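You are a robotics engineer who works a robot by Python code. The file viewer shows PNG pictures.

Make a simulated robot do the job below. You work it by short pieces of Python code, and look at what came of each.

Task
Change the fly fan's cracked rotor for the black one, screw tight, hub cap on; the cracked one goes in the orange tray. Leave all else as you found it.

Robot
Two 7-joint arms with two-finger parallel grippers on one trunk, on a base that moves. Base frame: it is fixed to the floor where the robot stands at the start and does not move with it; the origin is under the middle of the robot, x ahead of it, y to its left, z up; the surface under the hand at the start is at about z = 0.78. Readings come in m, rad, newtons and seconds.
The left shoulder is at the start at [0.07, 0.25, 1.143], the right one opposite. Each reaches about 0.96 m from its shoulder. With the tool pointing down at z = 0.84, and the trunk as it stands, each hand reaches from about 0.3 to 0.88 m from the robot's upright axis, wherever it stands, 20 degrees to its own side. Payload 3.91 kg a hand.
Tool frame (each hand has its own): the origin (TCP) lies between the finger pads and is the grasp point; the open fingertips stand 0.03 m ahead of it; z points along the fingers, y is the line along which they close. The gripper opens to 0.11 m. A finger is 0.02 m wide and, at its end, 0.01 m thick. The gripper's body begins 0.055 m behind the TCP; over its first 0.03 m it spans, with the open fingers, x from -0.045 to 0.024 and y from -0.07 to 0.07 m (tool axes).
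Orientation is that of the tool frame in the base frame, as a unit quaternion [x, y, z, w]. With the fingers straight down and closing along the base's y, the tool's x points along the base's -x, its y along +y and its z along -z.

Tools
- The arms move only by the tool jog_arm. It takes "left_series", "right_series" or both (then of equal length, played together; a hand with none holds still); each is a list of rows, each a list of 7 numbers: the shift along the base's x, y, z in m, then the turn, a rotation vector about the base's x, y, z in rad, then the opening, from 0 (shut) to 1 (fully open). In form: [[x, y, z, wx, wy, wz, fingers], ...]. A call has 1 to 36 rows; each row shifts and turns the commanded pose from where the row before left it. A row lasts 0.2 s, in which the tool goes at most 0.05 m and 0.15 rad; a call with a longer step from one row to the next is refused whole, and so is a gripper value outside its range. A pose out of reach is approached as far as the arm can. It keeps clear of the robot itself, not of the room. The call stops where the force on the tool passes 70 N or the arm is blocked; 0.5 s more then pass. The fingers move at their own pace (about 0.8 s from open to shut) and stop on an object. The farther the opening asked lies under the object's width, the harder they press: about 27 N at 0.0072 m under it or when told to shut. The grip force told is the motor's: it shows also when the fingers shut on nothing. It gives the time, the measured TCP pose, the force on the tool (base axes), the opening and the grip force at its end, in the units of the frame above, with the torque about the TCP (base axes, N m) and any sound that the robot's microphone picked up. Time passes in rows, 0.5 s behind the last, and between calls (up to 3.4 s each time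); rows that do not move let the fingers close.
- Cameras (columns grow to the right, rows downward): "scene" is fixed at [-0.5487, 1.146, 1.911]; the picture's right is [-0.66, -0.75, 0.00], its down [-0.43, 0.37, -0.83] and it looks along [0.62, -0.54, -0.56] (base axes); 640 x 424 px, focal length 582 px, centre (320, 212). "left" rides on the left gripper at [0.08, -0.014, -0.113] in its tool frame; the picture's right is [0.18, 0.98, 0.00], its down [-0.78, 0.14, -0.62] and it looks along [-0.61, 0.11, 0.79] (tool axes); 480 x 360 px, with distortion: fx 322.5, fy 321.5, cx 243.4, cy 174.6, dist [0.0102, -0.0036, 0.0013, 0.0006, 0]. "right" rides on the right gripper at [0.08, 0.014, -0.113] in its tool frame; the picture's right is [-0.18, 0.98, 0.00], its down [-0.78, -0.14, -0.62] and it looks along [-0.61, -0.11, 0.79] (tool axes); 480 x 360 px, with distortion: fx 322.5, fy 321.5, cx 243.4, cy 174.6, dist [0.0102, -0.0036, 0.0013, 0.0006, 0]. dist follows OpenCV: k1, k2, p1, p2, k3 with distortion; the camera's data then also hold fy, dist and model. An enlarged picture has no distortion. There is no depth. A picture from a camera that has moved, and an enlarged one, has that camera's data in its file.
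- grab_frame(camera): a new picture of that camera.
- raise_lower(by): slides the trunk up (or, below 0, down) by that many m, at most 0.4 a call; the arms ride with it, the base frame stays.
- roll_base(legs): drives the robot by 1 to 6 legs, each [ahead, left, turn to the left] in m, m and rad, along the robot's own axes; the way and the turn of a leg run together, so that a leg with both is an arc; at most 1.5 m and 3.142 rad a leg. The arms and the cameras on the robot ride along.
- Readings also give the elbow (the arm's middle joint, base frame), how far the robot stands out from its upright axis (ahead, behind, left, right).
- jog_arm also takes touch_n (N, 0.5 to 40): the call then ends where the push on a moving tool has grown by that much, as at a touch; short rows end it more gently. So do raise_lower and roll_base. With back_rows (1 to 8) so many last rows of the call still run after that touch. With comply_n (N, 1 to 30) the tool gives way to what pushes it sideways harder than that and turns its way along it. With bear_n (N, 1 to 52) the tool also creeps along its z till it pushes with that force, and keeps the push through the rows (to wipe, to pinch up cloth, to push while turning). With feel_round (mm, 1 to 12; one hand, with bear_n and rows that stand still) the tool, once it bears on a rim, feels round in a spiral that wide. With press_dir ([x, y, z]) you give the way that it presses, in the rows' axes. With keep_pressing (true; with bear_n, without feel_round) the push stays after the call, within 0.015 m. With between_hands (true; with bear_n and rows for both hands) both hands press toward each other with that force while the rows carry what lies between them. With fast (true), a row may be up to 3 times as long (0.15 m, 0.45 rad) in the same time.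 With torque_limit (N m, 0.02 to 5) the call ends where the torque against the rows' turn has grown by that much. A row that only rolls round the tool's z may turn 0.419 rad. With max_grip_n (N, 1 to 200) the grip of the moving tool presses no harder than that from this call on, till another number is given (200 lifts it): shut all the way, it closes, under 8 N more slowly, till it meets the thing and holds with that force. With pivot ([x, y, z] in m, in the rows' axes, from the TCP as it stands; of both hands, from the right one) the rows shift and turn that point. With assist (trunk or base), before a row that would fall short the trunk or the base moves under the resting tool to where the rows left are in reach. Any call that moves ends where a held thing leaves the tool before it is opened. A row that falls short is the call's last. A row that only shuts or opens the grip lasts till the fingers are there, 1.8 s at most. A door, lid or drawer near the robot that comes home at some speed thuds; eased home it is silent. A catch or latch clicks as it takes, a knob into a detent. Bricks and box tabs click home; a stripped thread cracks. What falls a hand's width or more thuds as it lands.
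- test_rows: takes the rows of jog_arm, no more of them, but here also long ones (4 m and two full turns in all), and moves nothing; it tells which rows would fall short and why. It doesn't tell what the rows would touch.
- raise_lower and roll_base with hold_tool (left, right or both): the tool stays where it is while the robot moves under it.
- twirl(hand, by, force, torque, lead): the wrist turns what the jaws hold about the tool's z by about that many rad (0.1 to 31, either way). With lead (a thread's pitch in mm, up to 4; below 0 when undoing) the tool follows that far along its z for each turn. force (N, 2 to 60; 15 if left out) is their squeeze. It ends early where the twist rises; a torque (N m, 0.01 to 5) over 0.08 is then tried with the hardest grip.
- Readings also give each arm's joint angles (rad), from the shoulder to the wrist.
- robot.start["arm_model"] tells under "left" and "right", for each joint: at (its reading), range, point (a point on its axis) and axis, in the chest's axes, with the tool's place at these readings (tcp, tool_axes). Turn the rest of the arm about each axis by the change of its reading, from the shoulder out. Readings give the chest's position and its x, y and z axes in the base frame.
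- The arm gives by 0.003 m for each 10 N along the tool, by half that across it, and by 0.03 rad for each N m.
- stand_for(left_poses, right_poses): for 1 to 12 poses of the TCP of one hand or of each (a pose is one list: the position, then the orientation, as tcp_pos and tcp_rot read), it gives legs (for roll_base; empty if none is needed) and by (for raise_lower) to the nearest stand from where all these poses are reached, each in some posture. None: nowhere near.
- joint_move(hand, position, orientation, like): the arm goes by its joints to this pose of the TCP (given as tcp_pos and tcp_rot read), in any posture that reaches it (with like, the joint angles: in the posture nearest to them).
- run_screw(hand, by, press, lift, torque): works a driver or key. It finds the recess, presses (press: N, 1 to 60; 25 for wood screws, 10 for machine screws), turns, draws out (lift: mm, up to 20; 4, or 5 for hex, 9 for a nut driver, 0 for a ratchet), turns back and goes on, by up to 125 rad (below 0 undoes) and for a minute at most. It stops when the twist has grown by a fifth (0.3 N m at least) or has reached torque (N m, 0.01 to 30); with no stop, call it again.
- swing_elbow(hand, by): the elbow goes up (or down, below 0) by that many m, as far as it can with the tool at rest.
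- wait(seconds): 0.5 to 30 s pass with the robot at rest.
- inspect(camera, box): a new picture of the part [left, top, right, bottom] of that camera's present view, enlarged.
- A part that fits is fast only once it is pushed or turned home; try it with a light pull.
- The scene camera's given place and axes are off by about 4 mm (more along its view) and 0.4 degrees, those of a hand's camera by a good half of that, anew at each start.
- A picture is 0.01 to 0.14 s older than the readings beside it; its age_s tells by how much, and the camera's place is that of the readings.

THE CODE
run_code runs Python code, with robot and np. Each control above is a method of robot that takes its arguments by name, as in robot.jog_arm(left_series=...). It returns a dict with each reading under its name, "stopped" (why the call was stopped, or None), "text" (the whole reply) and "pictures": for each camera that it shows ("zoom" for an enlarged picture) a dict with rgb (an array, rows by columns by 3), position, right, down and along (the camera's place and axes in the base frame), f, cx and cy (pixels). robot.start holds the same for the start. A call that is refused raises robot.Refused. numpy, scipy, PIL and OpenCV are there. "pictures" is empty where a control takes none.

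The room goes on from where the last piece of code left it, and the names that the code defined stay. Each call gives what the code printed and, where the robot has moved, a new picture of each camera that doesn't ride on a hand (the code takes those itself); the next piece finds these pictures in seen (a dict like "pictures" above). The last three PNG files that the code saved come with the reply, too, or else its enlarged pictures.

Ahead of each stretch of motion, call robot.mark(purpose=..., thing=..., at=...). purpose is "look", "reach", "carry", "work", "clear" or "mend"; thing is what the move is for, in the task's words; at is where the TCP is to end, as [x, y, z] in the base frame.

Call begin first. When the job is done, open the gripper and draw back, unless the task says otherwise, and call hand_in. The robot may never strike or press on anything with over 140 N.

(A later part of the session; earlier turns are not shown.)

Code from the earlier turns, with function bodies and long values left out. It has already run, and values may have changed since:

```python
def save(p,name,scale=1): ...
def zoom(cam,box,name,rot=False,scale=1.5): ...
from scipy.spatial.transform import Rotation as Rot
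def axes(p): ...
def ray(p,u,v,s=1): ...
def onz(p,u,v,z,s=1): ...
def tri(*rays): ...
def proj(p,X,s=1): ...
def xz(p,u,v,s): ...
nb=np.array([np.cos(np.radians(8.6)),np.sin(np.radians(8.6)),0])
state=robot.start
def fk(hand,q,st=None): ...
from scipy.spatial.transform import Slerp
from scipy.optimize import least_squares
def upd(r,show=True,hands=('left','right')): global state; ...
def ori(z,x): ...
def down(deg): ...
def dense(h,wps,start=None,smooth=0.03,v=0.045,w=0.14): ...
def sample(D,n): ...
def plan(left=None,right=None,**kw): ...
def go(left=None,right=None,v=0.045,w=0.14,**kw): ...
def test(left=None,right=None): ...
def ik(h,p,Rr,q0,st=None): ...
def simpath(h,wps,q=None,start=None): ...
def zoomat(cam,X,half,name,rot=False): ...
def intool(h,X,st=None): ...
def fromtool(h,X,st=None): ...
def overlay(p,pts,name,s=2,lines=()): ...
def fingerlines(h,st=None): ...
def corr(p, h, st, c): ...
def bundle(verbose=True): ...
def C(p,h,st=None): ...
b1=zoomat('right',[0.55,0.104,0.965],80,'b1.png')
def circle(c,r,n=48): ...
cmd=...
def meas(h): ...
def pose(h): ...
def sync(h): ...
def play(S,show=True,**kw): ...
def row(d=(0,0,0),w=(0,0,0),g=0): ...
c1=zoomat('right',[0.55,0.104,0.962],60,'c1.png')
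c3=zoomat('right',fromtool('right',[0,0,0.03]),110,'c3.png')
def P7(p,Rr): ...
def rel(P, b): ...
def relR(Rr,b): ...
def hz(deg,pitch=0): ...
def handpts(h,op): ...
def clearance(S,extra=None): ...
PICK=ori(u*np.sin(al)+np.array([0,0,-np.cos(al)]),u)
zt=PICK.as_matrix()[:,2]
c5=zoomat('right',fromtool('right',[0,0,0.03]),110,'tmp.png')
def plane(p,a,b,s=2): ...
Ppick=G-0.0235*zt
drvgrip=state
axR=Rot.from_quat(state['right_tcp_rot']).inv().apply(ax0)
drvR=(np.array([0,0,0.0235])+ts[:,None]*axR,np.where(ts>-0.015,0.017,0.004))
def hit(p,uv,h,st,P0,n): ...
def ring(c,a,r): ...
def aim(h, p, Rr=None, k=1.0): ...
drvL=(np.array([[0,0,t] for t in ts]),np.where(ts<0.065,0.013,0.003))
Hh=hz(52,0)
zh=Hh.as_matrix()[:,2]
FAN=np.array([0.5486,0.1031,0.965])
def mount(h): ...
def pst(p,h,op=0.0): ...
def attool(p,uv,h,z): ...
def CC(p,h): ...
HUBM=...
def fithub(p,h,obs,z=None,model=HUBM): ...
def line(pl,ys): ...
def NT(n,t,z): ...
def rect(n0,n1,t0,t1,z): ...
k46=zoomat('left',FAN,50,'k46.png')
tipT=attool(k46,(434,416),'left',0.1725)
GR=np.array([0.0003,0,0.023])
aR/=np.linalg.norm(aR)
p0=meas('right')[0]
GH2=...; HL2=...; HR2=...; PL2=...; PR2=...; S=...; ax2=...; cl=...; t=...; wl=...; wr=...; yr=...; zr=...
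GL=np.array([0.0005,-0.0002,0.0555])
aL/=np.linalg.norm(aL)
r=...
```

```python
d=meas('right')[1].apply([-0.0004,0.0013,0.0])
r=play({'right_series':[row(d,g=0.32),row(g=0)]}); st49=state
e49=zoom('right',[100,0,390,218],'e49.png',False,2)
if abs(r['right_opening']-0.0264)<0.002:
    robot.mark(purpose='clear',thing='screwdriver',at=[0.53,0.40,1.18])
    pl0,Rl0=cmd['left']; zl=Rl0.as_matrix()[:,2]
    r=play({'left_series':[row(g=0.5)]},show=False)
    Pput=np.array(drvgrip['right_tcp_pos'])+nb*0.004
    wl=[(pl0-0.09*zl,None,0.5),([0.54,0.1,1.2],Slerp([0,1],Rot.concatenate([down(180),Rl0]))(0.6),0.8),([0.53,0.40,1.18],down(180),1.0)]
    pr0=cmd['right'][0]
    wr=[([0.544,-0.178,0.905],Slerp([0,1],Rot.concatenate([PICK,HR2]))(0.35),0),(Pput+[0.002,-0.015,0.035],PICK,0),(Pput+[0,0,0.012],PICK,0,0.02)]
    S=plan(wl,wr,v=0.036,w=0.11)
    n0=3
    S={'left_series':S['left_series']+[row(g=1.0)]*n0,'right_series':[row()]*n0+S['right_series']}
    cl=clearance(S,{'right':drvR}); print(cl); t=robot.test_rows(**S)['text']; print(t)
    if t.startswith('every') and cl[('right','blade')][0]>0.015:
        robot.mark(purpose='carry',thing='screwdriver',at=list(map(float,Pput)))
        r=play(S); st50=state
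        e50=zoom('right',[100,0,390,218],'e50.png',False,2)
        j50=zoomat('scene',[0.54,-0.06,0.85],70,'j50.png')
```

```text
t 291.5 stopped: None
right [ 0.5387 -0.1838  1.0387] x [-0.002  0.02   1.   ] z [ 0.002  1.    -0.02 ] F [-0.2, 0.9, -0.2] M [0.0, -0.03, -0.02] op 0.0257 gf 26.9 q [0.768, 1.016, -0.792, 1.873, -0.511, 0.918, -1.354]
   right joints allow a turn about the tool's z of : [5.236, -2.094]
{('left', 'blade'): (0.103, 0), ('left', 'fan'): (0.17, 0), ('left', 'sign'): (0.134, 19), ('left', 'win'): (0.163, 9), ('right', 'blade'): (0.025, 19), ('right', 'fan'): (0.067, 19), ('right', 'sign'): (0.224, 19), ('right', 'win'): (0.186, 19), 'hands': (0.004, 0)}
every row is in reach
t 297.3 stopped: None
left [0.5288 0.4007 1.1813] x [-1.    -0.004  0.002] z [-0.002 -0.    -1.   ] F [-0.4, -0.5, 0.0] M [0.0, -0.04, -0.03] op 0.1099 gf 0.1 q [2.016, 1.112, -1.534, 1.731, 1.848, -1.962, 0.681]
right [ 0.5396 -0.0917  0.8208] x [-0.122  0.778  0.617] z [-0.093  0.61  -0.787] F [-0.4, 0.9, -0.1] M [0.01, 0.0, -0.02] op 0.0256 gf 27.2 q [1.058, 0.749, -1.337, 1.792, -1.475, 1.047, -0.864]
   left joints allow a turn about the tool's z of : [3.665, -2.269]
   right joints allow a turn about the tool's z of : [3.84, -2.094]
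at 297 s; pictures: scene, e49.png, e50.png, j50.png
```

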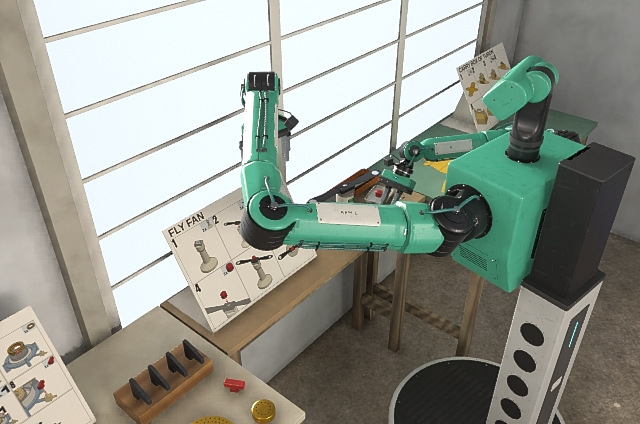

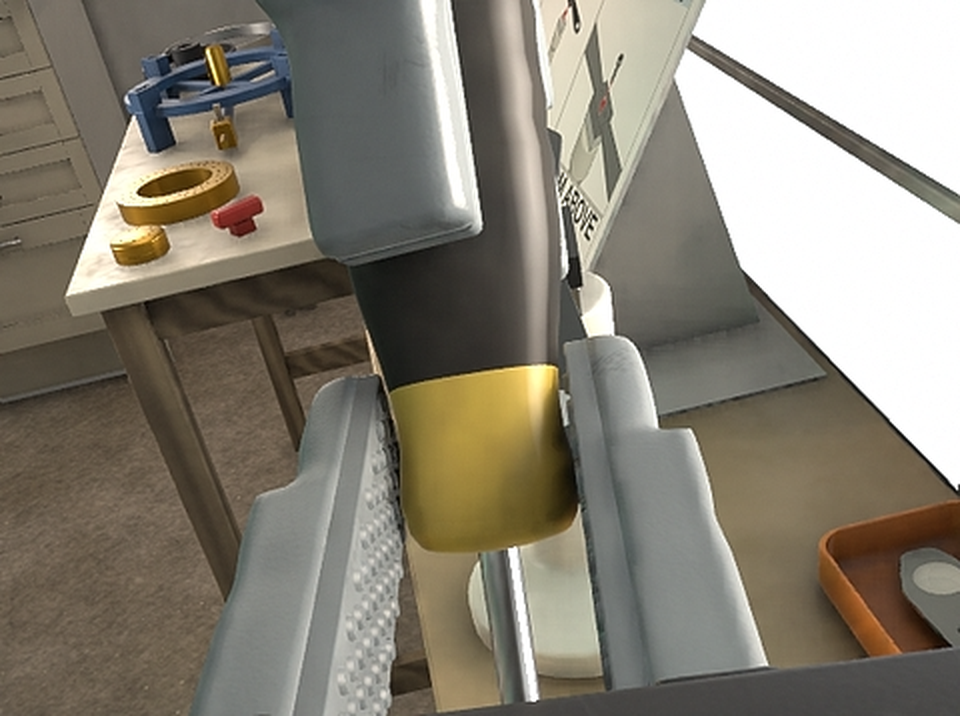

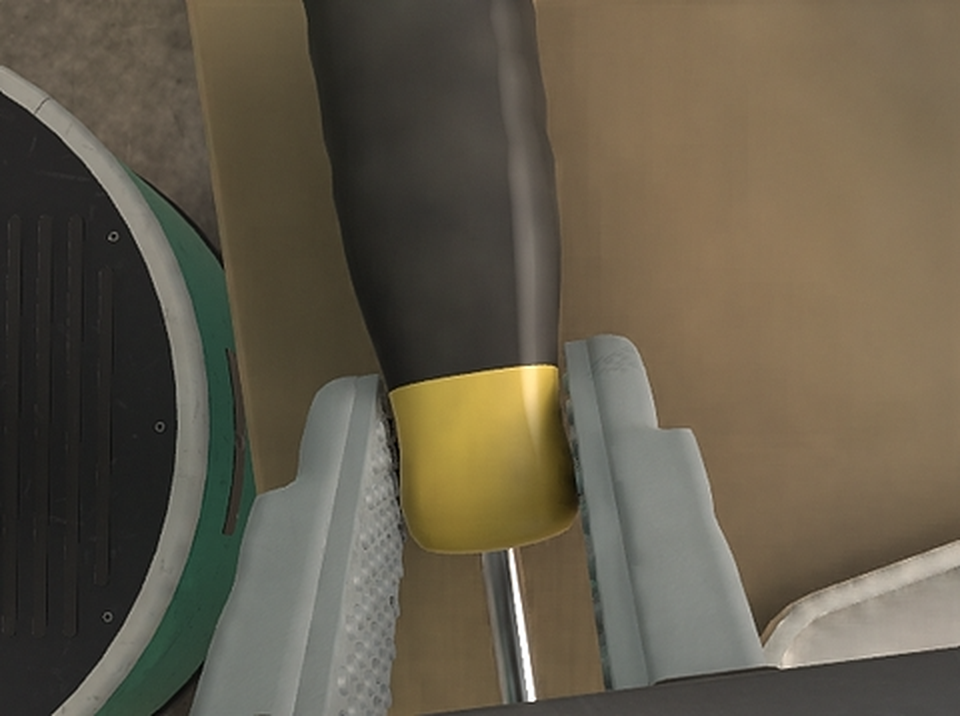

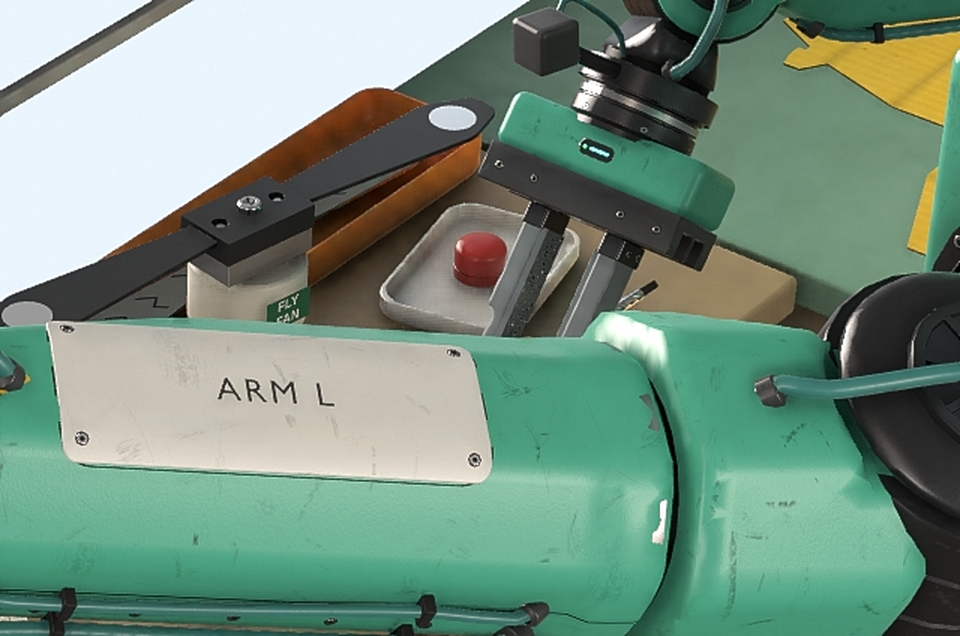

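```python
r=play({'right_series':[row([0,0,-0.002])]*7},touch_n=2.5); st51=state
if r['right_tcp_pos'][2]<0.814:
    robot.mark(purpose='clear',thing='screwdriver',at=list(map(float,Pput-0.06*zt)))
    r=play({'right_series':[row(g=0.38)]}); st52=state
e52=zoom('right',[100,0,390,218],'e52.png',False,2)
```

```text
t 299.4 stopped: stopped in row 7 (right hand): the force on the tool changed by as much as was asked; the commanded pose now lies on the row's line, as far along as the tool got
right [ 0.5401 -0.0926  0.8125] x [-0.121  0.776  0.619] z [-0.093  0.612 -0.786] F [-0.8, 0.7, 0.1] M [0.01, 0.04, -0.02] op 0.0256 gf 26.7 q [1.042, 0.747, -1.34, 1.778, -1.48, 1.038, -0.881]
   right joints allow a turn about the tool's z of : [3.84, -2.094]
   stopped in row 7 (right hand) : the force on the tool changed by as much as was asked; the commanded pose now lies on the row's line, as far along as the tool got
t 300.1 stopped: None
right [ 0.5404 -0.0929  0.8127] x [-0.122  0.777  0.618] z [-0.095  0.611 -0.786] F [0.4, -0.3, 0.0] M [-0.02, 0.03, -0.03] op 0.0415 gf 0.1 q [1.042, 0.747, -1.34, 1.778, -1.478, 1.038, -0.881]
   left_mean force : [-0.36, -0.2, 0.03]
   right_mean force : [-0.36, 0.14, -0.25]
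   right joints allow a turn about the tool's z of : [3.84, -2.094]
at 300 s; pictures: scene, e52.png
```

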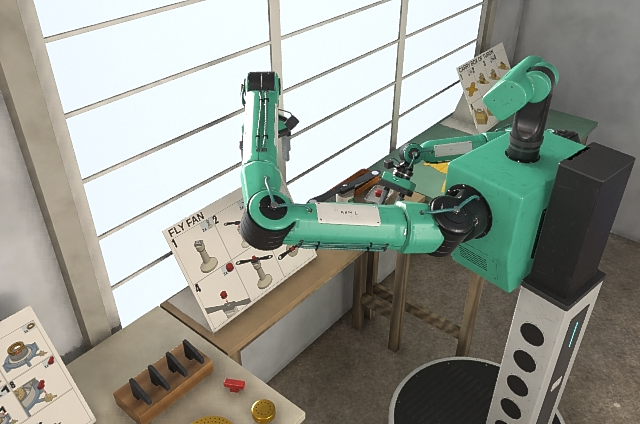

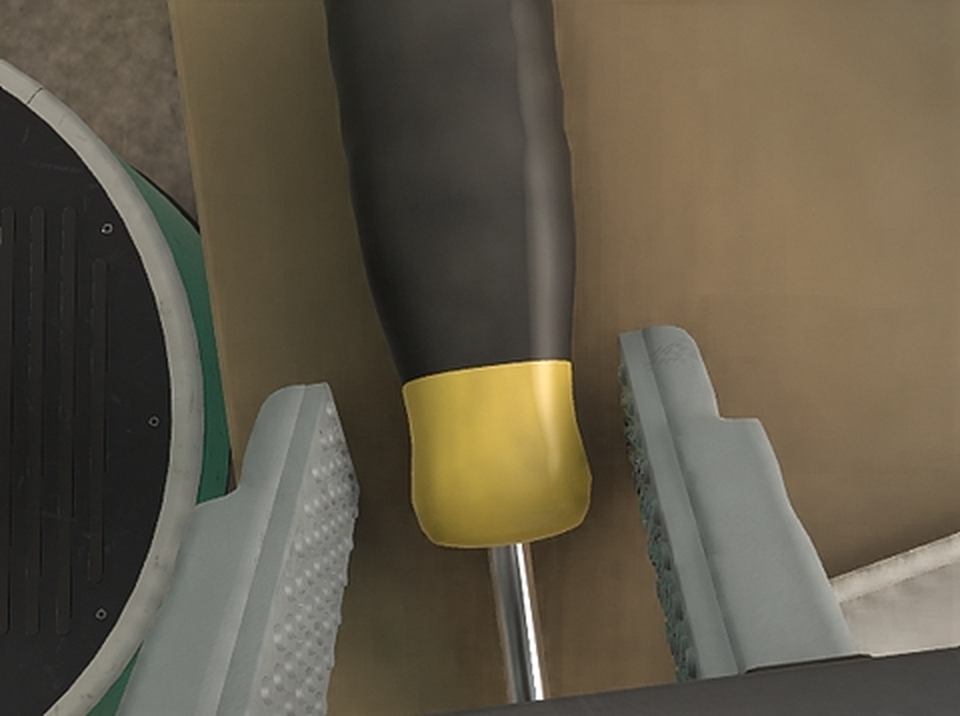

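```python
p0=cmd['right'][0]
wr=[(p0-0.06*zt,PICK,0.38),([0.59,-0.16,0.875],Slerp([0,1],Rot.concatenate([down(180),PICK]))(0.55),0.38),([0.631,-0.144,0.855],down(180),0.38)]
S=plan(right=wr); cl=clearance(S); print(cl); t=robot.test_rows(**S)['text']; print(t)
robot.mark(purpose='reach',thing='hub cap',at=[0.631,-0.144,0.816])
r=play(S); st53=state
i53=zoom('right',[175,50,315,155],'i53.png',False,2); print(pst(i53,'right'),pst(c3,'right'),pst(c5,'right'))
# fit the cap's outline where it sat on the hub
cb=CC(b1,'right'); Hb,_=fithub(b1,'right',dict(nr=(133,226),nl=(767,127),hL=(675,319),hR=(283,377)))
overlay(cb,[],'o1.png',2,[circle(Hb+[0,0,z],r_) for z,r_ in ((0.0005,0.0135),(0.0055,0.0135),(0.017,0.013))])
```

```text
{('left', 'blade'): (0.204, 0), ('left', 'fan'): (0.279, 0), ('left', 'sign'): (0.134, 13), ('left', 'win'): (0.188, 13), ('right', 'blade'): (0.04, 0), ('right', 'fan'): (0.157, 0), ('right', 'sign'): (0.318, 13), ('right', 'win'): (0.116, 11), 'hands': (0.446, 0)}
every row is in reach
t 303.3 stopped: None
right [ 0.6308 -0.1429  0.8535] x [-1.     0.002 -0.   ] z [-0.    -0.002 -1.   ] F [-1.1, -0.2, -0.4] M [0.05, 0.01, 0.0] op 0.0415 gf 0.1 q [1.346, 0.555, -1.494, 1.569, -1.766, 1.525, -2.131]
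   right joints allow a turn about the tool's z of : [5.411, -0.873]
{'right_tcp_pos': array([ 0.6303, -0.1428,  0.8529]), 'right_tcp_rot': array([ 0.0011,  1.    , -0.0008, -0.0006]), 'right_opening': 0.0} {'right_tcp_pos': array([ 0.6299, -0.1452,  0.8163]), 'right_tcp_rot': array([0.0001, 1.    , 0.    , 0.0001]), 'right_opening': 0.0} {'right_tcp_pos': array([ 0.6301, -0.1437,  0.8159]), 'right_tcp_rot': array([ 0.0009,  1.    ,  0.0007, -0.0008]), 'right_opening': 0.0}
hub [0.5489 0.1028 0.9649] yaw -0.71 rms px 0.55 in tool [-0.0011 -0.0005  0.0328]
at 303 s; pictures: scene, i53.png, o1.png
```

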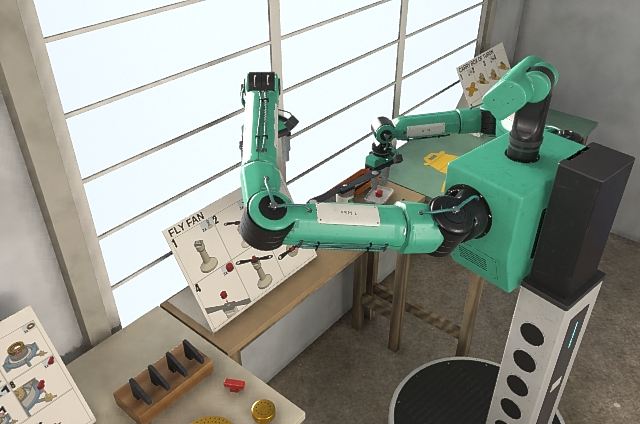

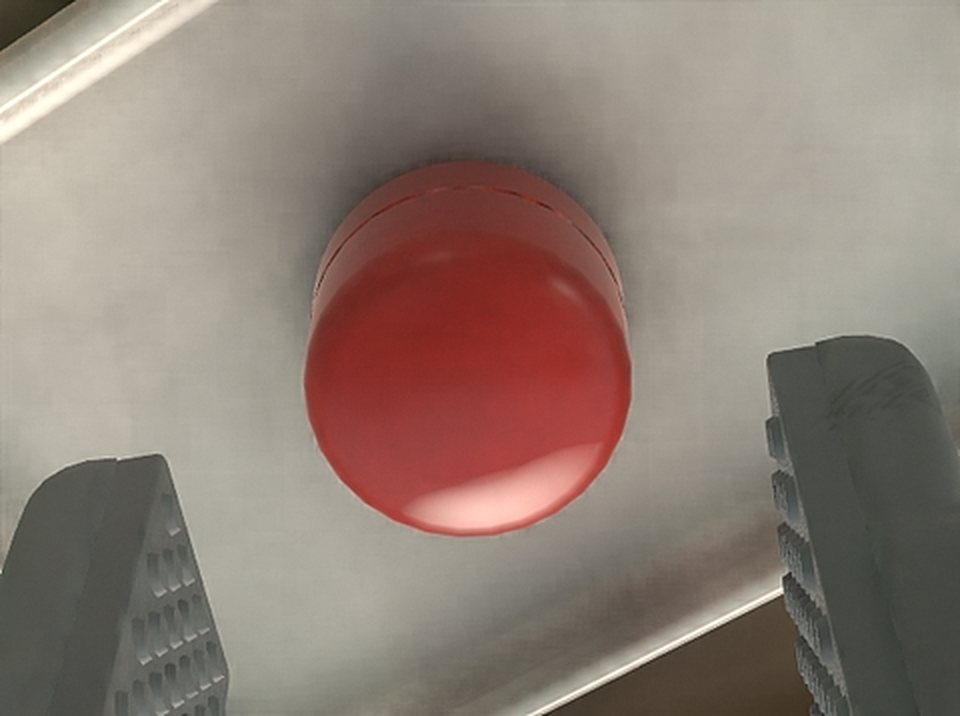

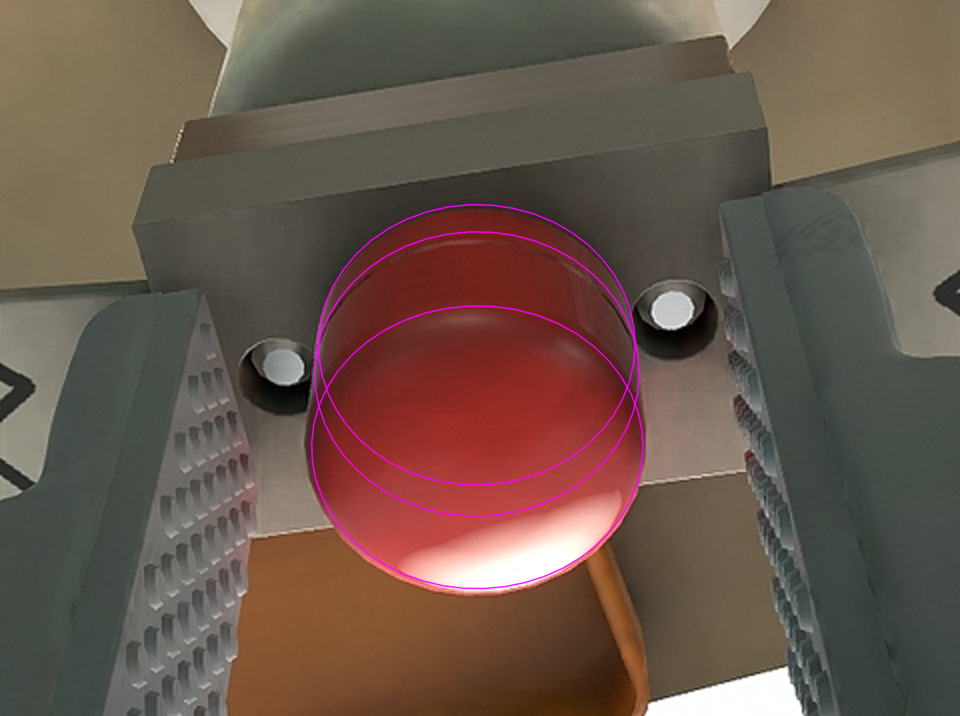

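```python
def capext(q,c,h,rt):
    B=np.array([proj(q,X,2) for X in circle(c,0.0135,120)]); T=np.array([proj(q,X,2) for X in circle(np.array(c)+[0,0,h],rt,120)])
    return np.array([B[:,1].min(),T[:,1].max(),T[:,0].min(),T[:,0].max()])
s=least_squares(lambda x:capext(cb,Hb+[0,x[3],x[0]],x[1],x[2])-[209,596,306,646],[0.001,0.017,0.013,0],x_scale=1e-3,diff_step=None); print(s.x); CAPM=s.x
def fitcap(p,ext,c0):
    q=CC(p,'right'); s=least_squares(lambda x:capext(q,x,CAPM[1],CAPM[2])-ext,c0,x_scale=1e-3); print('cap',s.x,s.fun,'in tool',intool('right',s.x,pst(p,'right'))); return s.x
Kc=fitcap(i53,[161,537,305,632],[0.631,-0.144,0.783])
ps=pst(i53,'right'); d=Kc+[0,0,0.034]-ps['right_tcp_pos']; d[2]=0.8172-0.8532; print(d)
r=play({'right_series':[row(d*f,np.array([0.002,0,0])*f,0.34) for f in (0.25,0.35,0.25,0.15)]+[row(g=0.34),row(g=0)]}); st54=state
i54=zoom('right',[175,75,315,180],'i54.png',False,2); print(pst(i54,'right'))
```

```text
[ 0.0013  0.0163  0.0133 -0.0001]
cap [ 0.6304 -0.1442  0.7841] [-0.6899  0.7026  0.7785 -0.7789] in tool [-0.0002 -0.0014  0.0689]
[ 0.0001 -0.0015 -0.036 ]
t 304.9 stopped: None
right [ 0.6301 -0.144   0.8176] x [-1.     0.    -0.002] z [ 0.002  0.002 -1.   ] F [0.4, 0.1, -0.6] M [0.04, 0.02, -0.01] op 0.0259 gf 27.1 q [1.3, 0.552, -1.515, 1.548, -1.801, 1.475, -2.142]
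   left_mean force : [0.04, -0.16, -0.07]
   right_mean force : [-0.2, 0.06, -0.15]
   right joints allow a turn about the tool's z of : [5.411, -0.873]
{'right_tcp_pos': array([ 0.6296, -0.144 ,  0.8191]), 'right_tcp_rot': array([0.0013, 1.    , 0.0002, 0.0002]), 'right_opening': 0.0}
at 305 s; pictures: scene, i54.png
```

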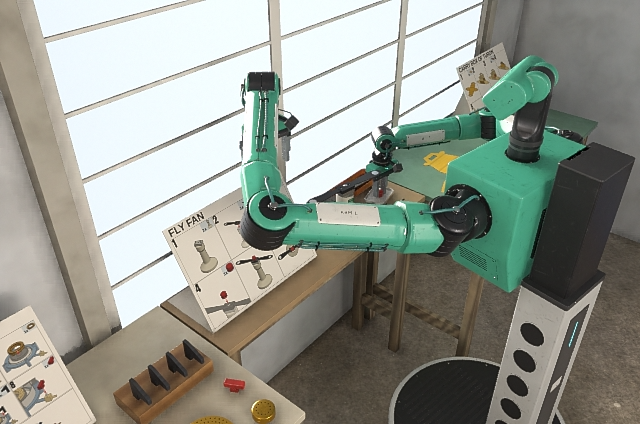

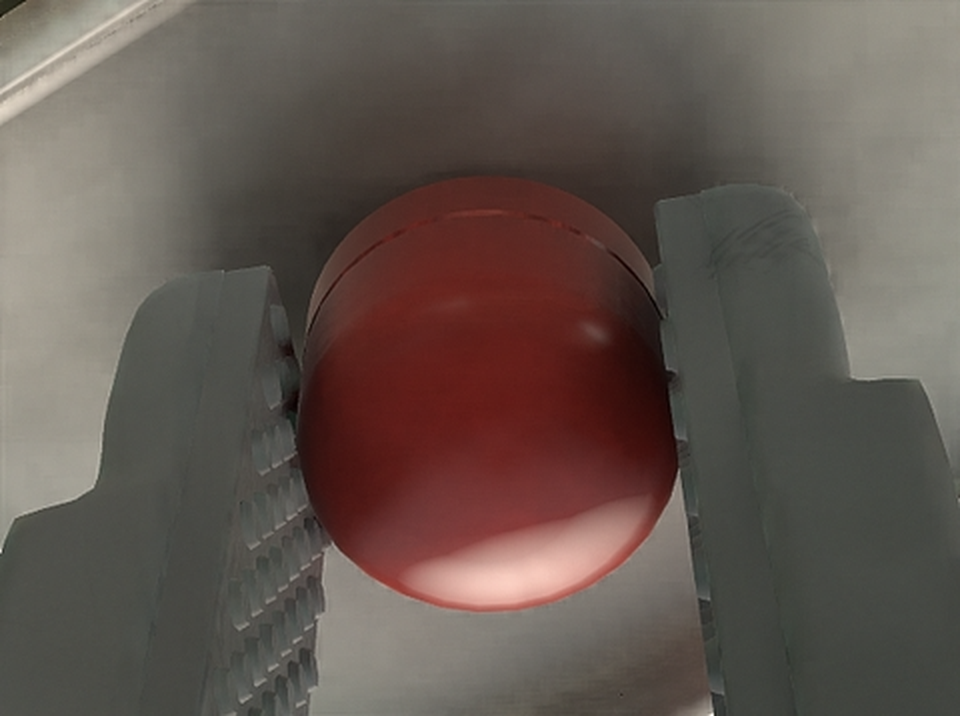

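```python
Kc=fitcap(i54,[177,612,297,680],[0.631,-0.144,0.783]); CAP_T=intool('right',Kc,pst(i54,'right'))
robot.mark(purpose='carry',thing='hub cap',at=[0.5485,0.103,0.999])
wr=[([0.631,-0.144,0.96],None,0),([0.618,-0.10,1.035],None,0),([0.56,0.07,1.045],None,0),([0.5485,0.103,1.025],down(180),0,0.025)]
S=plan(right=wr); cl=clearance(S); print(cl); t=robot.test_rows(**S)['text']; print(t)
r=play(S); st55=state
i55=zoom('right',[175,60,315,165],'i55.png',False,2); print(pst(i55,'right'))
```

```text
cap [ 0.631  -0.1443  0.7847] [-0.3732  0.3814  0.4122 -0.4114] in tool [-0.0014 -0.0003  0.0344]
{('left', 'blade'): (0.204, 0), ('left', 'fan'): (0.279, 0), ('left', 'sign'): (0.134, 11), ('left', 'win'): (0.188, 11), ('right', 'blade'): (0.031, 11), ('right', 'fan'): (0.033, 11), ('right', 'sign'): (0.109, 11), ('right', 'win'): (0.118, 2), 'hands': (0.156, 11)}
every row is in reach
t 307.8 stopped: None
right [0.5489 0.102  1.0257] x [-1.  0.  0.] z [ 0.  0. -1.] F [-0.9, -0.3, -0.1] M [-0.01, -0.01, 0.01] op 0.0259 gf 26.8 q [1.611, 0.068, -1.417, 1.491, -1.548, 1.726, -1.716]
   right joints allow a turn about the tool's z of : [4.712, -1.222]
{'right_tcp_pos': array([0.5491, 0.102 , 1.0253]), 'right_tcp_rot': array([ 0.0006,  1.    , -0.0005, -0.0007]), 'right_opening': 0.0}
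at 308 s; pictures: scene, i55.png
```

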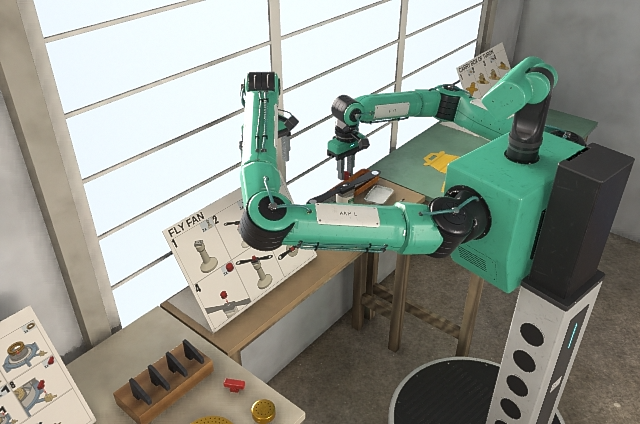

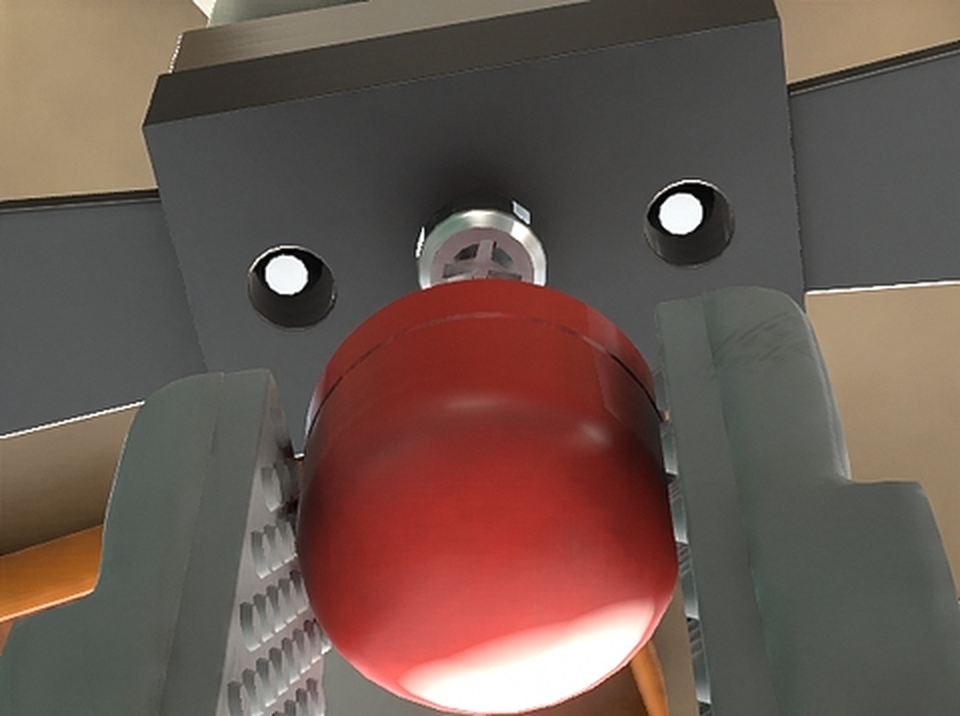

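```python
Hk,Hy=fithub(i55,'right',dict(nr=(142,127),nl=(779,18),hL=(690,222),hR=(292,286)))
sc=onz(CC(i55,'right'),483,268,Hk[2]+0.0043,2); SOFF=(sc-Hk)*[1,1,0]; print(sc,SOFF)
pins=(onz(CC(i55,'right'),286,274,Hk[2]-0.0015,2)+onz(CC(i55,'right'),681,214,Hk[2]-0.0015,2))/2; print(pins-Hk)
Hc1,_=fithub(c1,'right',dict(nr=(111,187),nl=(846,61),fl=(835,492),fr=(171,598),hR=(261,381),hL=(718,305))); OLDOFF=(onz(CC(c1,'right'),498,364,Hc1[2]+0.0043,2)-Hc1)*[1,1,0]; print('old',OLDOFF)
d=Hk+SOFF-OLDOFF+[0,0,0.0075]-fromtool('right',CAP_T,pst(i55,'right')); print(d)
r=play({'right_series':[row(d*[0.5,0.5,0.35]),row(d*[0.5,0.5,0.4]),row(d*[0,0,0.25])]}); st56=state
i56=zoom('right',[175,60,315,165],'i56.png',False,2); print(pst(i56,'right'))
```

```text
hub [0.5475 0.1026 0.9635] yaw -0.44 rms px 1.0 in tool [0.0015 0.0007 0.0618]
[0.5466 0.1022 0.9678] [-0.0009 -0.0004  0.    ]
[-0.0005 -0.0005 -0.0015]
hub [0.548  0.103  0.9654] yaw -0.81 rms px 1.1 in tool [0.0088 0.0349 0.079 ]
old [-0.      0.0002  0.    ]
[-0.0038  0.0004 -0.0199]
t 308.7 stopped: None
right [0.5444 0.1042 1.0023] x [-1.     0.    -0.002] z [ 0.002  0.    -1.   ] F [-1.0, 0.6, 0.6] M [-0.03, -0.02, 0.04] op 0.0259 gf 26.6 q [1.581, 0.07, -1.44, 1.511, -1.573, 1.7, -1.7]
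   right joints allow a turn about the tool's z of : [4.712, -1.222]
{'right_tcp_pos': array([0.5426, 0.1032, 1.0031]), 'right_tcp_rot': array([ 0.0011,  1.    , -0.0002, -0.0001]), 'right_opening': 0.0}
at 309 s; pictures: scene, i56.png
```

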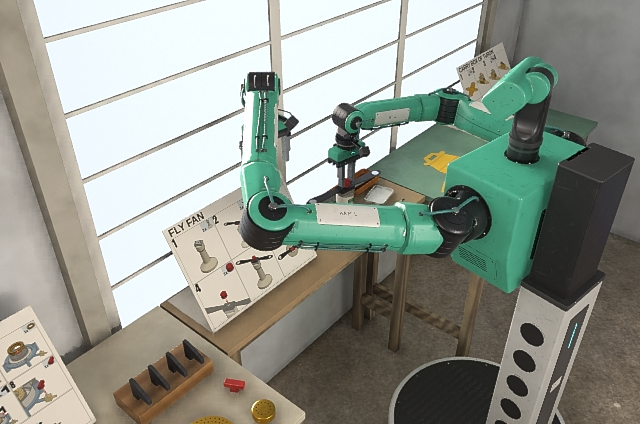

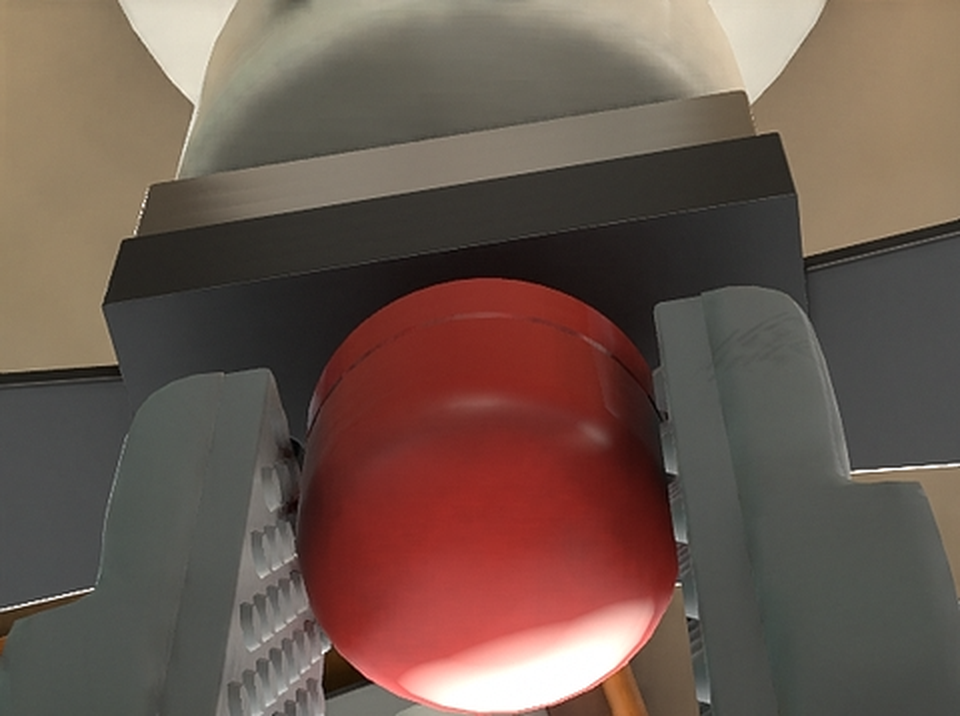

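```python
HUBM.update({'nrb':(-0.0159,-0.0259,-0.012),'nlb':(-0.0159,0.0259,-0.012)})
Hk,Hy=fithub(i56,'right',dict(nr=(103,306),nl=(797,193)))
Hk2,Hy=fithub(i56,'right',dict(nr=(103,306),nl=(797,193),nrb=(121,240),nlb=(778,132)))
Hb2,_=fithub(b1,'right',dict(nr=(133,226),nl=(767,127)))
fithub(i55,'right',dict(nr=(142,127),nl=(779,18)))
print(Hk+np.array([-0.0007,-0.0005,0.0013])-fromtool('right',CAP_T,pst(i56,'right')))
```

```text
hub [0.5461 0.1021 0.9638] yaw -0.53 rms px 0.0 in tool [-0.0034 -0.0011  0.0393]
hub [0.546  0.102  0.9639] yaw -0.57 rms px 0.58 in tool [-0.0034 -0.0011  0.0391]
hub [0.5488 0.1027 0.965 ] yaw -0.75 rms px 0.0 in tool [-0.0011 -0.0005  0.0326]
hub [0.5475 0.1025 0.9637] yaw -0.46 rms px 0.0 in tool [0.0015 0.0006 0.0616]
[ 0.0014 -0.0013 -0.0036]
at 309 s; pictures: none, as the robot has not moved
```

```python
r=play({'right_series':[row([0.0013,-0.0012,0.0003])]}); st57=state
i57=zoom('right',[175,60,315,165],'i57.png',False,2); print(pst(i57,'right'))
```

```text
t 309.2 stopped: None
right [0.5461 0.1024 1.0046] x [-1.  0.  0.] z [ 0.  0. -1.] F [-0.1, -0.7, -0.8] M [0.0, 0.01, -0.01] op 0.0259 gf 27.2 q [1.583, 0.072, -1.438, 1.506, -1.571, 1.702, -1.707]
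   right joints allow a turn about the tool's z of : [4.712, -1.222]
{'right_tcp_pos': array([0.5453, 0.1033, 1.0042]), 'right_tcp_rot': array([0.0007, 1.    , 0.0006, 0.0006]), 'right_opening': 0.0}
at 309 s; pictures: scene, i57.png
```

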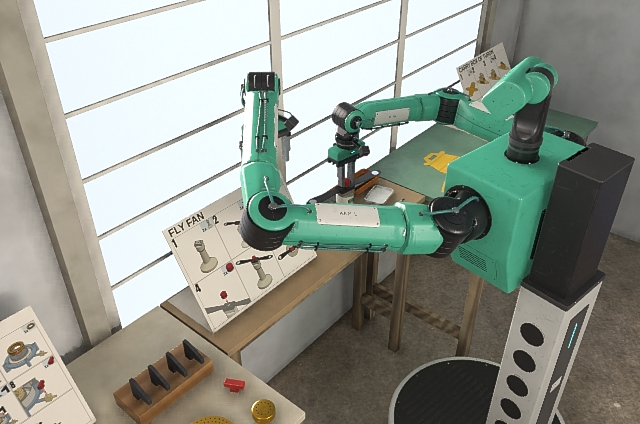

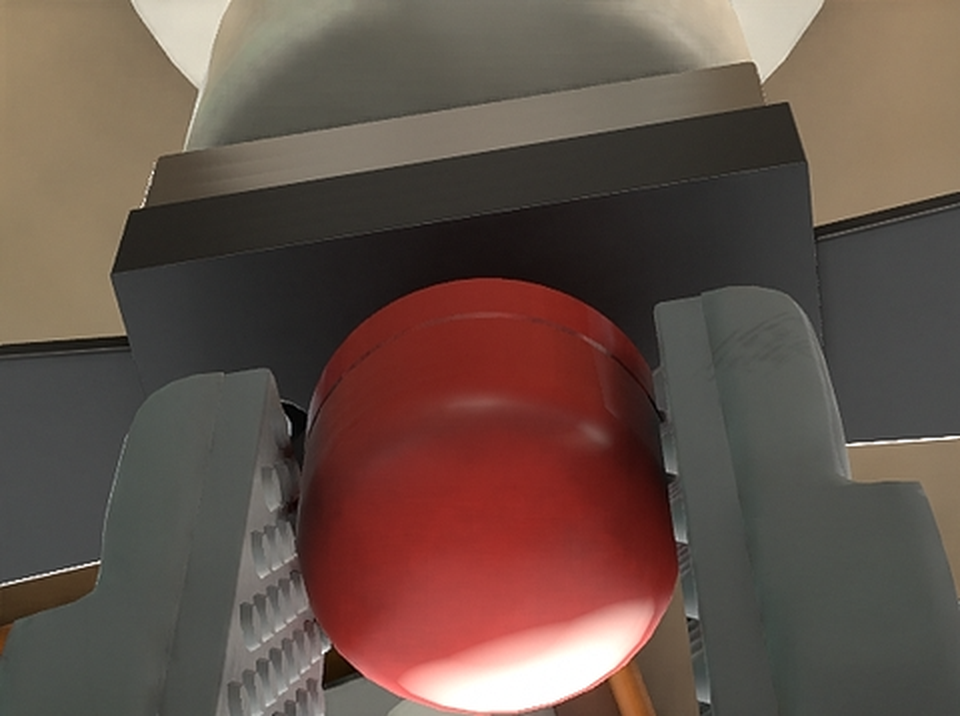

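```python
Hk,Hy=fithub(i57,'right',dict(nr=(111,275),nl=(807,161),nrb=(130,210),nlb=(788,101)))
d=Hk+np.array([-0.0007,-0.0005,0.0013])-fromtool('right',CAP_T,pst(i57,'right')); print(d)
if np.linalg.norm(d[:2])<0.0012:
    robot.mark(purpose='work',thing='hub cap',at=[0.546,0.1024,0.999])
    r=play({'right_series':[row([d[0],d[1],-0.001])]+[row()]*9},bear_n=14); st58=state
    i58=zoom('right',[175,60,315,165],'i58.png',False,2); print(pst(i58,'right'))
    j58=zoomat('scene',FAN,54,'j58.png')
```

```text
hub [0.547  0.1033 0.9639] yaw -0.57 rms px 0.29 in tool [-0.0016 -0.0001  0.0403]
[-0.0005 -0.0003 -0.0046]
t 311.5 stopped: None
right [0.5468 0.1008 0.9985] x [-1.     0.    -0.006] z [ 0.006  0.006 -1.   ] F [0.4, 0.1, 13.3] M [0.07, -0.04, -0.01] op 0.0259 gf 27.1 q [1.574, 0.075, -1.445, 1.51, -1.581, 1.689, -1.707]
   left_mean force : [-0.15, 0.16, 0.08]
   right_mean force : [1.24, 0.01, 13.18]
   right joints allow a turn about the tool's z of : [4.712, -1.222]
   heard : snap
{'right_tcp_pos': array([0.5454, 0.1015, 0.9979]), 'right_tcp_rot': array([0.0005, 1.    , 0.0023, 0.0029]), 'right_opening': 0.0}
at 312 s; pictures: scene, i58.png, j58.png
```

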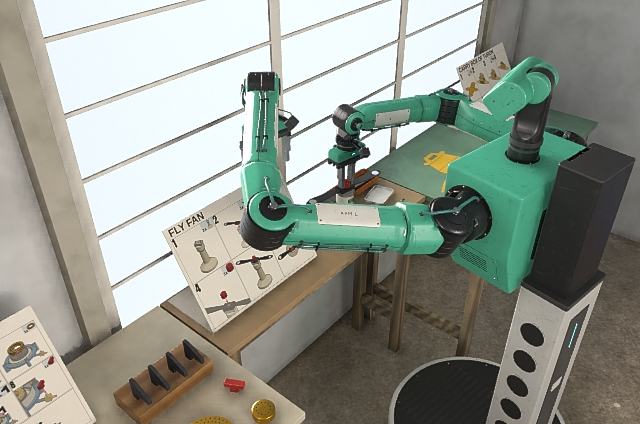

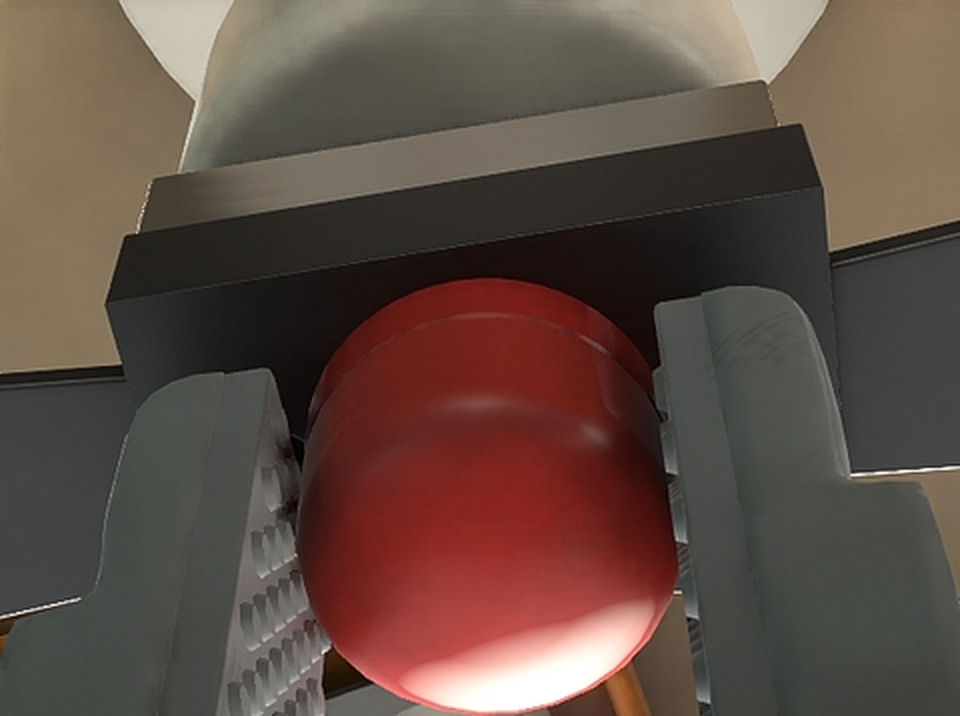

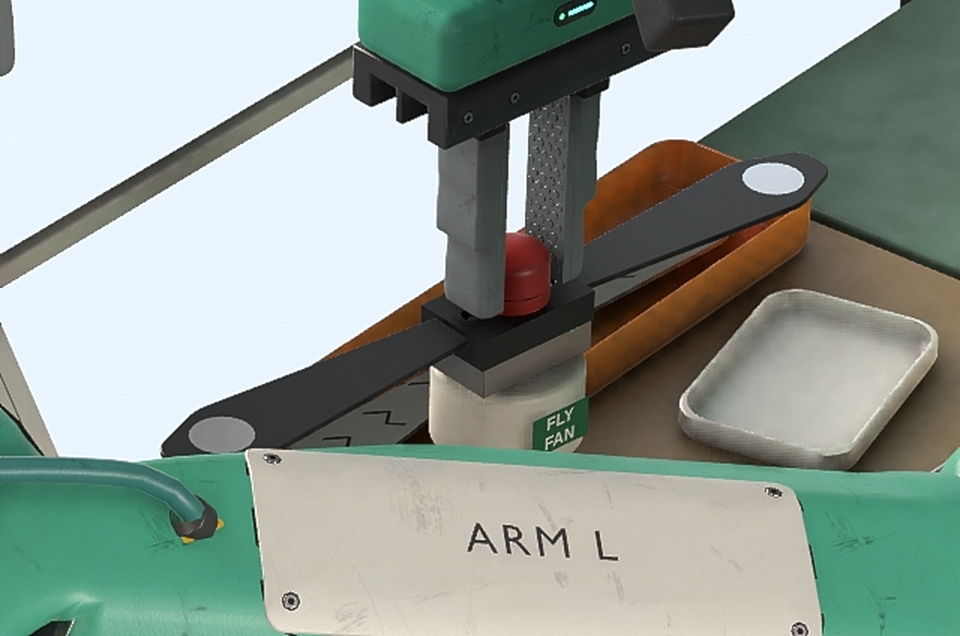

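```python
Hk,Hy=fithub(i58,'right',dict(nr=(105,304),nl=(823,186),nrb=(124,237),nlb=(802,123)))
print('cap rel hub',fromtool('right',CAP_T,pst(i58,'right'))-Hk)
r=upd(robot.wait(seconds=0.5),True,['right'])
fz=(r.get('right_mean force') or r['right_contact_force'])[2]
if abs(fz)<2.5:
    up=(fz+1.8)*0.0003
    r=play({'right_series':[row([0,0,up/2]),row([0,0,up/2]),row(),row(),row()]})
```

```text
hub [0.5468 0.1021 0.9634] yaw -0.48 rms px 0.79 in tool [-0.0012  0.0004  0.0345]
cap rel hub [ 0.0001 -0.0007  0.0001]
t 312.0 stopped: None
right [0.5468 0.1008 0.9985] x [-1.     0.    -0.006] z [ 0.006  0.006 -1.   ] F [1.5, -0.5, 13.4] M [0.05, -0.02, 0.02] op 0.0259 gf 27.5 q [1.574, 0.075, -1.445, 1.51, -1.581, 1.689, -1.707]
   left_mean force : [0.23, 0.14, -0.13]
   right_mean force : [0.5, 0.16, 12.59]
at 312 s; pictures: scene
```

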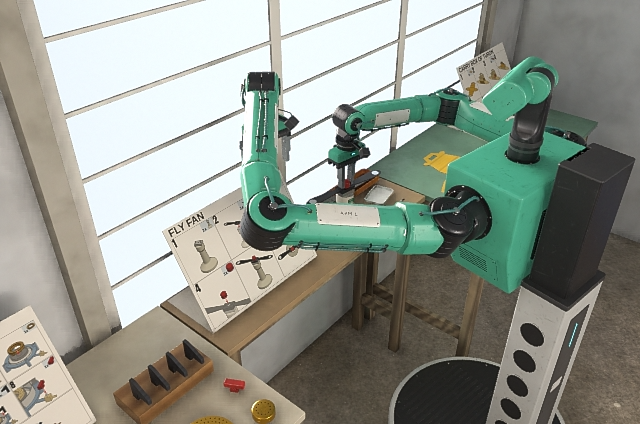

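```python
r=play({'right_series':[row([0,0,0.0012]),row([0,0,0.0012]),row(),row(),row()]})
for i in range(3):
    fz=r['right_mean force'][2]
    if fz<-1.1 or 'heard' in r: break
    up=min((fz+1.8)*0.00024,0.0018)
    r=play({'right_series':[row([0,0,up]),row(),row(),row(),row()]})
i59=zoom('right',[175,60,315,165],'i59.png',False,2)
```

```text
t 313.1 stopped: None
right [0.5467 0.1009 0.9985] x [-1.     0.    -0.006] z [ 0.006  0.004 -1.   ] F [2.0, -1.6, 7.7] M [0.03, -0.06, 0.05] op 0.0259 gf 26.7 q [1.576, 0.073, -1.445, 1.511, -1.581, 1.691, -1.705]
   left_mean force : [0.05, -0.2, 0.36]
   right_mean force : [1.59, -0.99, 8.27]
   right joints allow a turn about the tool's z of : [4.712, -1.222]
t 314.2 stopped: None
right [0.5468 0.1008 0.9985] x [-1.     0.    -0.004] z [ 0.004  0.004 -1.   ] F [0.2, -0.1, 3.2] M [0.05, -0.04, 0.04] op 0.0259 gf 27.2 q [1.576, 0.075, -1.445, 1.511, -1.58, 1.691, -1.707]
   left_mean force : [-0.1, -0.23, 0.03]
   right_mean force : [0.94, 0.05, 3.85]
   right joints allow a turn about the tool's z of : [4.712, -1.222]
t 315.3 stopped: None
right [0.5468 0.1008 0.9985] x [-1.     0.    -0.004] z [ 0.004  0.004 -1.   ] F [0.6, 1.0, 2.6] M [0.1, -0.06, 0.03] op 0.0259 gf 27.2 q [1.576, 0.075, -1.443, 1.513, -1.58, 1.691, -1.707]
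   left_mean force : [-0.18, -0.08, 0.25]
   right_mean force : [1.04, 1.0, 2.45]
   right joints allow a turn about the tool's z of : [4.712, -1.222]
t 316.4 stopped: None
right [0.5468 0.1008 0.9985] x [-1.     0.    -0.002] z [ 0.002  0.004 -1.   ] F [0.6, 0.9, -0.3] M [0.11, -0.07, -0.01] op 0.0259 gf 27.1 q [1.576, 0.075, -1.443, 1.513, -1.58, 1.691, -1.707]
   left_mean force : [-0.25, -0.08, 0.03]
   right_mean force : [0.75, 1.77, -0.12]
   right joints allow a turn about the tool's z of : [4.712, -1.222]
at 316 s; pictures: scene, i59.png
```

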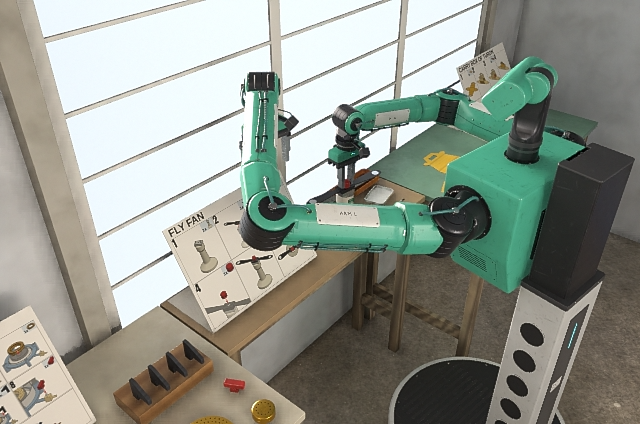

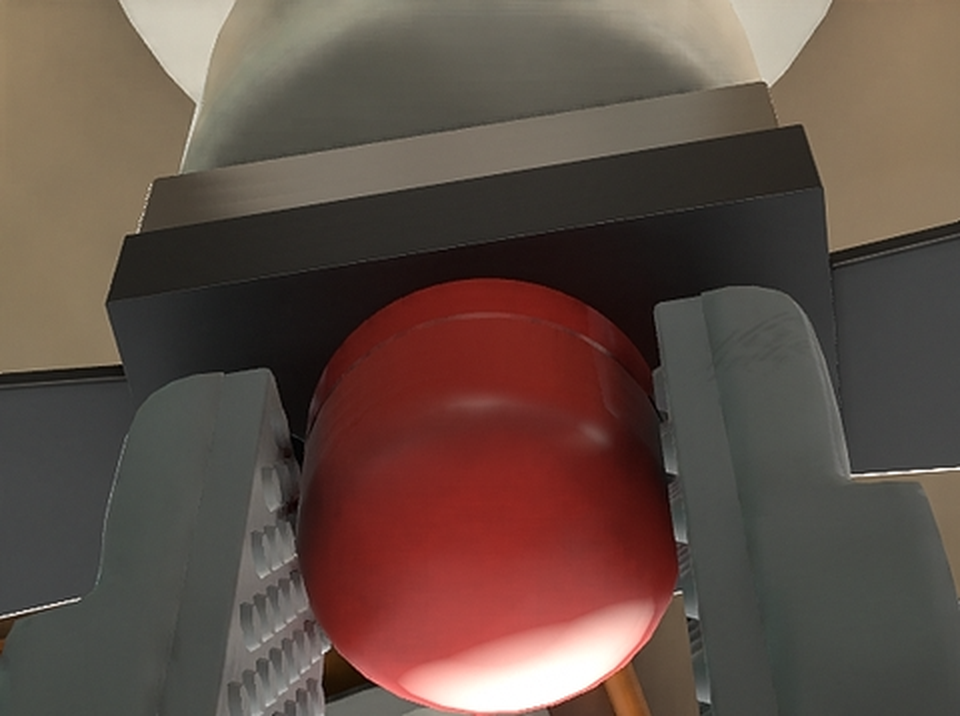

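```python
r=play({'right_series':[row([0,0.0002,0.0009]),row(),row(),row(),row()]})
i60=zoom('right',[175,60,315,165],'i60.png',False,2)
```

```text
t 317.5 stopped: None
right [0.5469 0.1008 0.9985] x [-1.     0.    -0.002] z [ 0.002  0.004 -1.   ] F [0.0, 1.8, -2.4] M [0.11, -0.01, 0.0] op 0.0259 gf 27.3 q [1.576, 0.075, -1.443, 1.513, -1.578, 1.691, -1.707]
   left_mean force : [0.02, 0.13, -0.07]
   right_mean force : [0.44, 1.46, -3.03]
   right joints allow a turn about the tool's z of : [4.712, -1.222]
at 318 s; pictures: scene, i60.png
```

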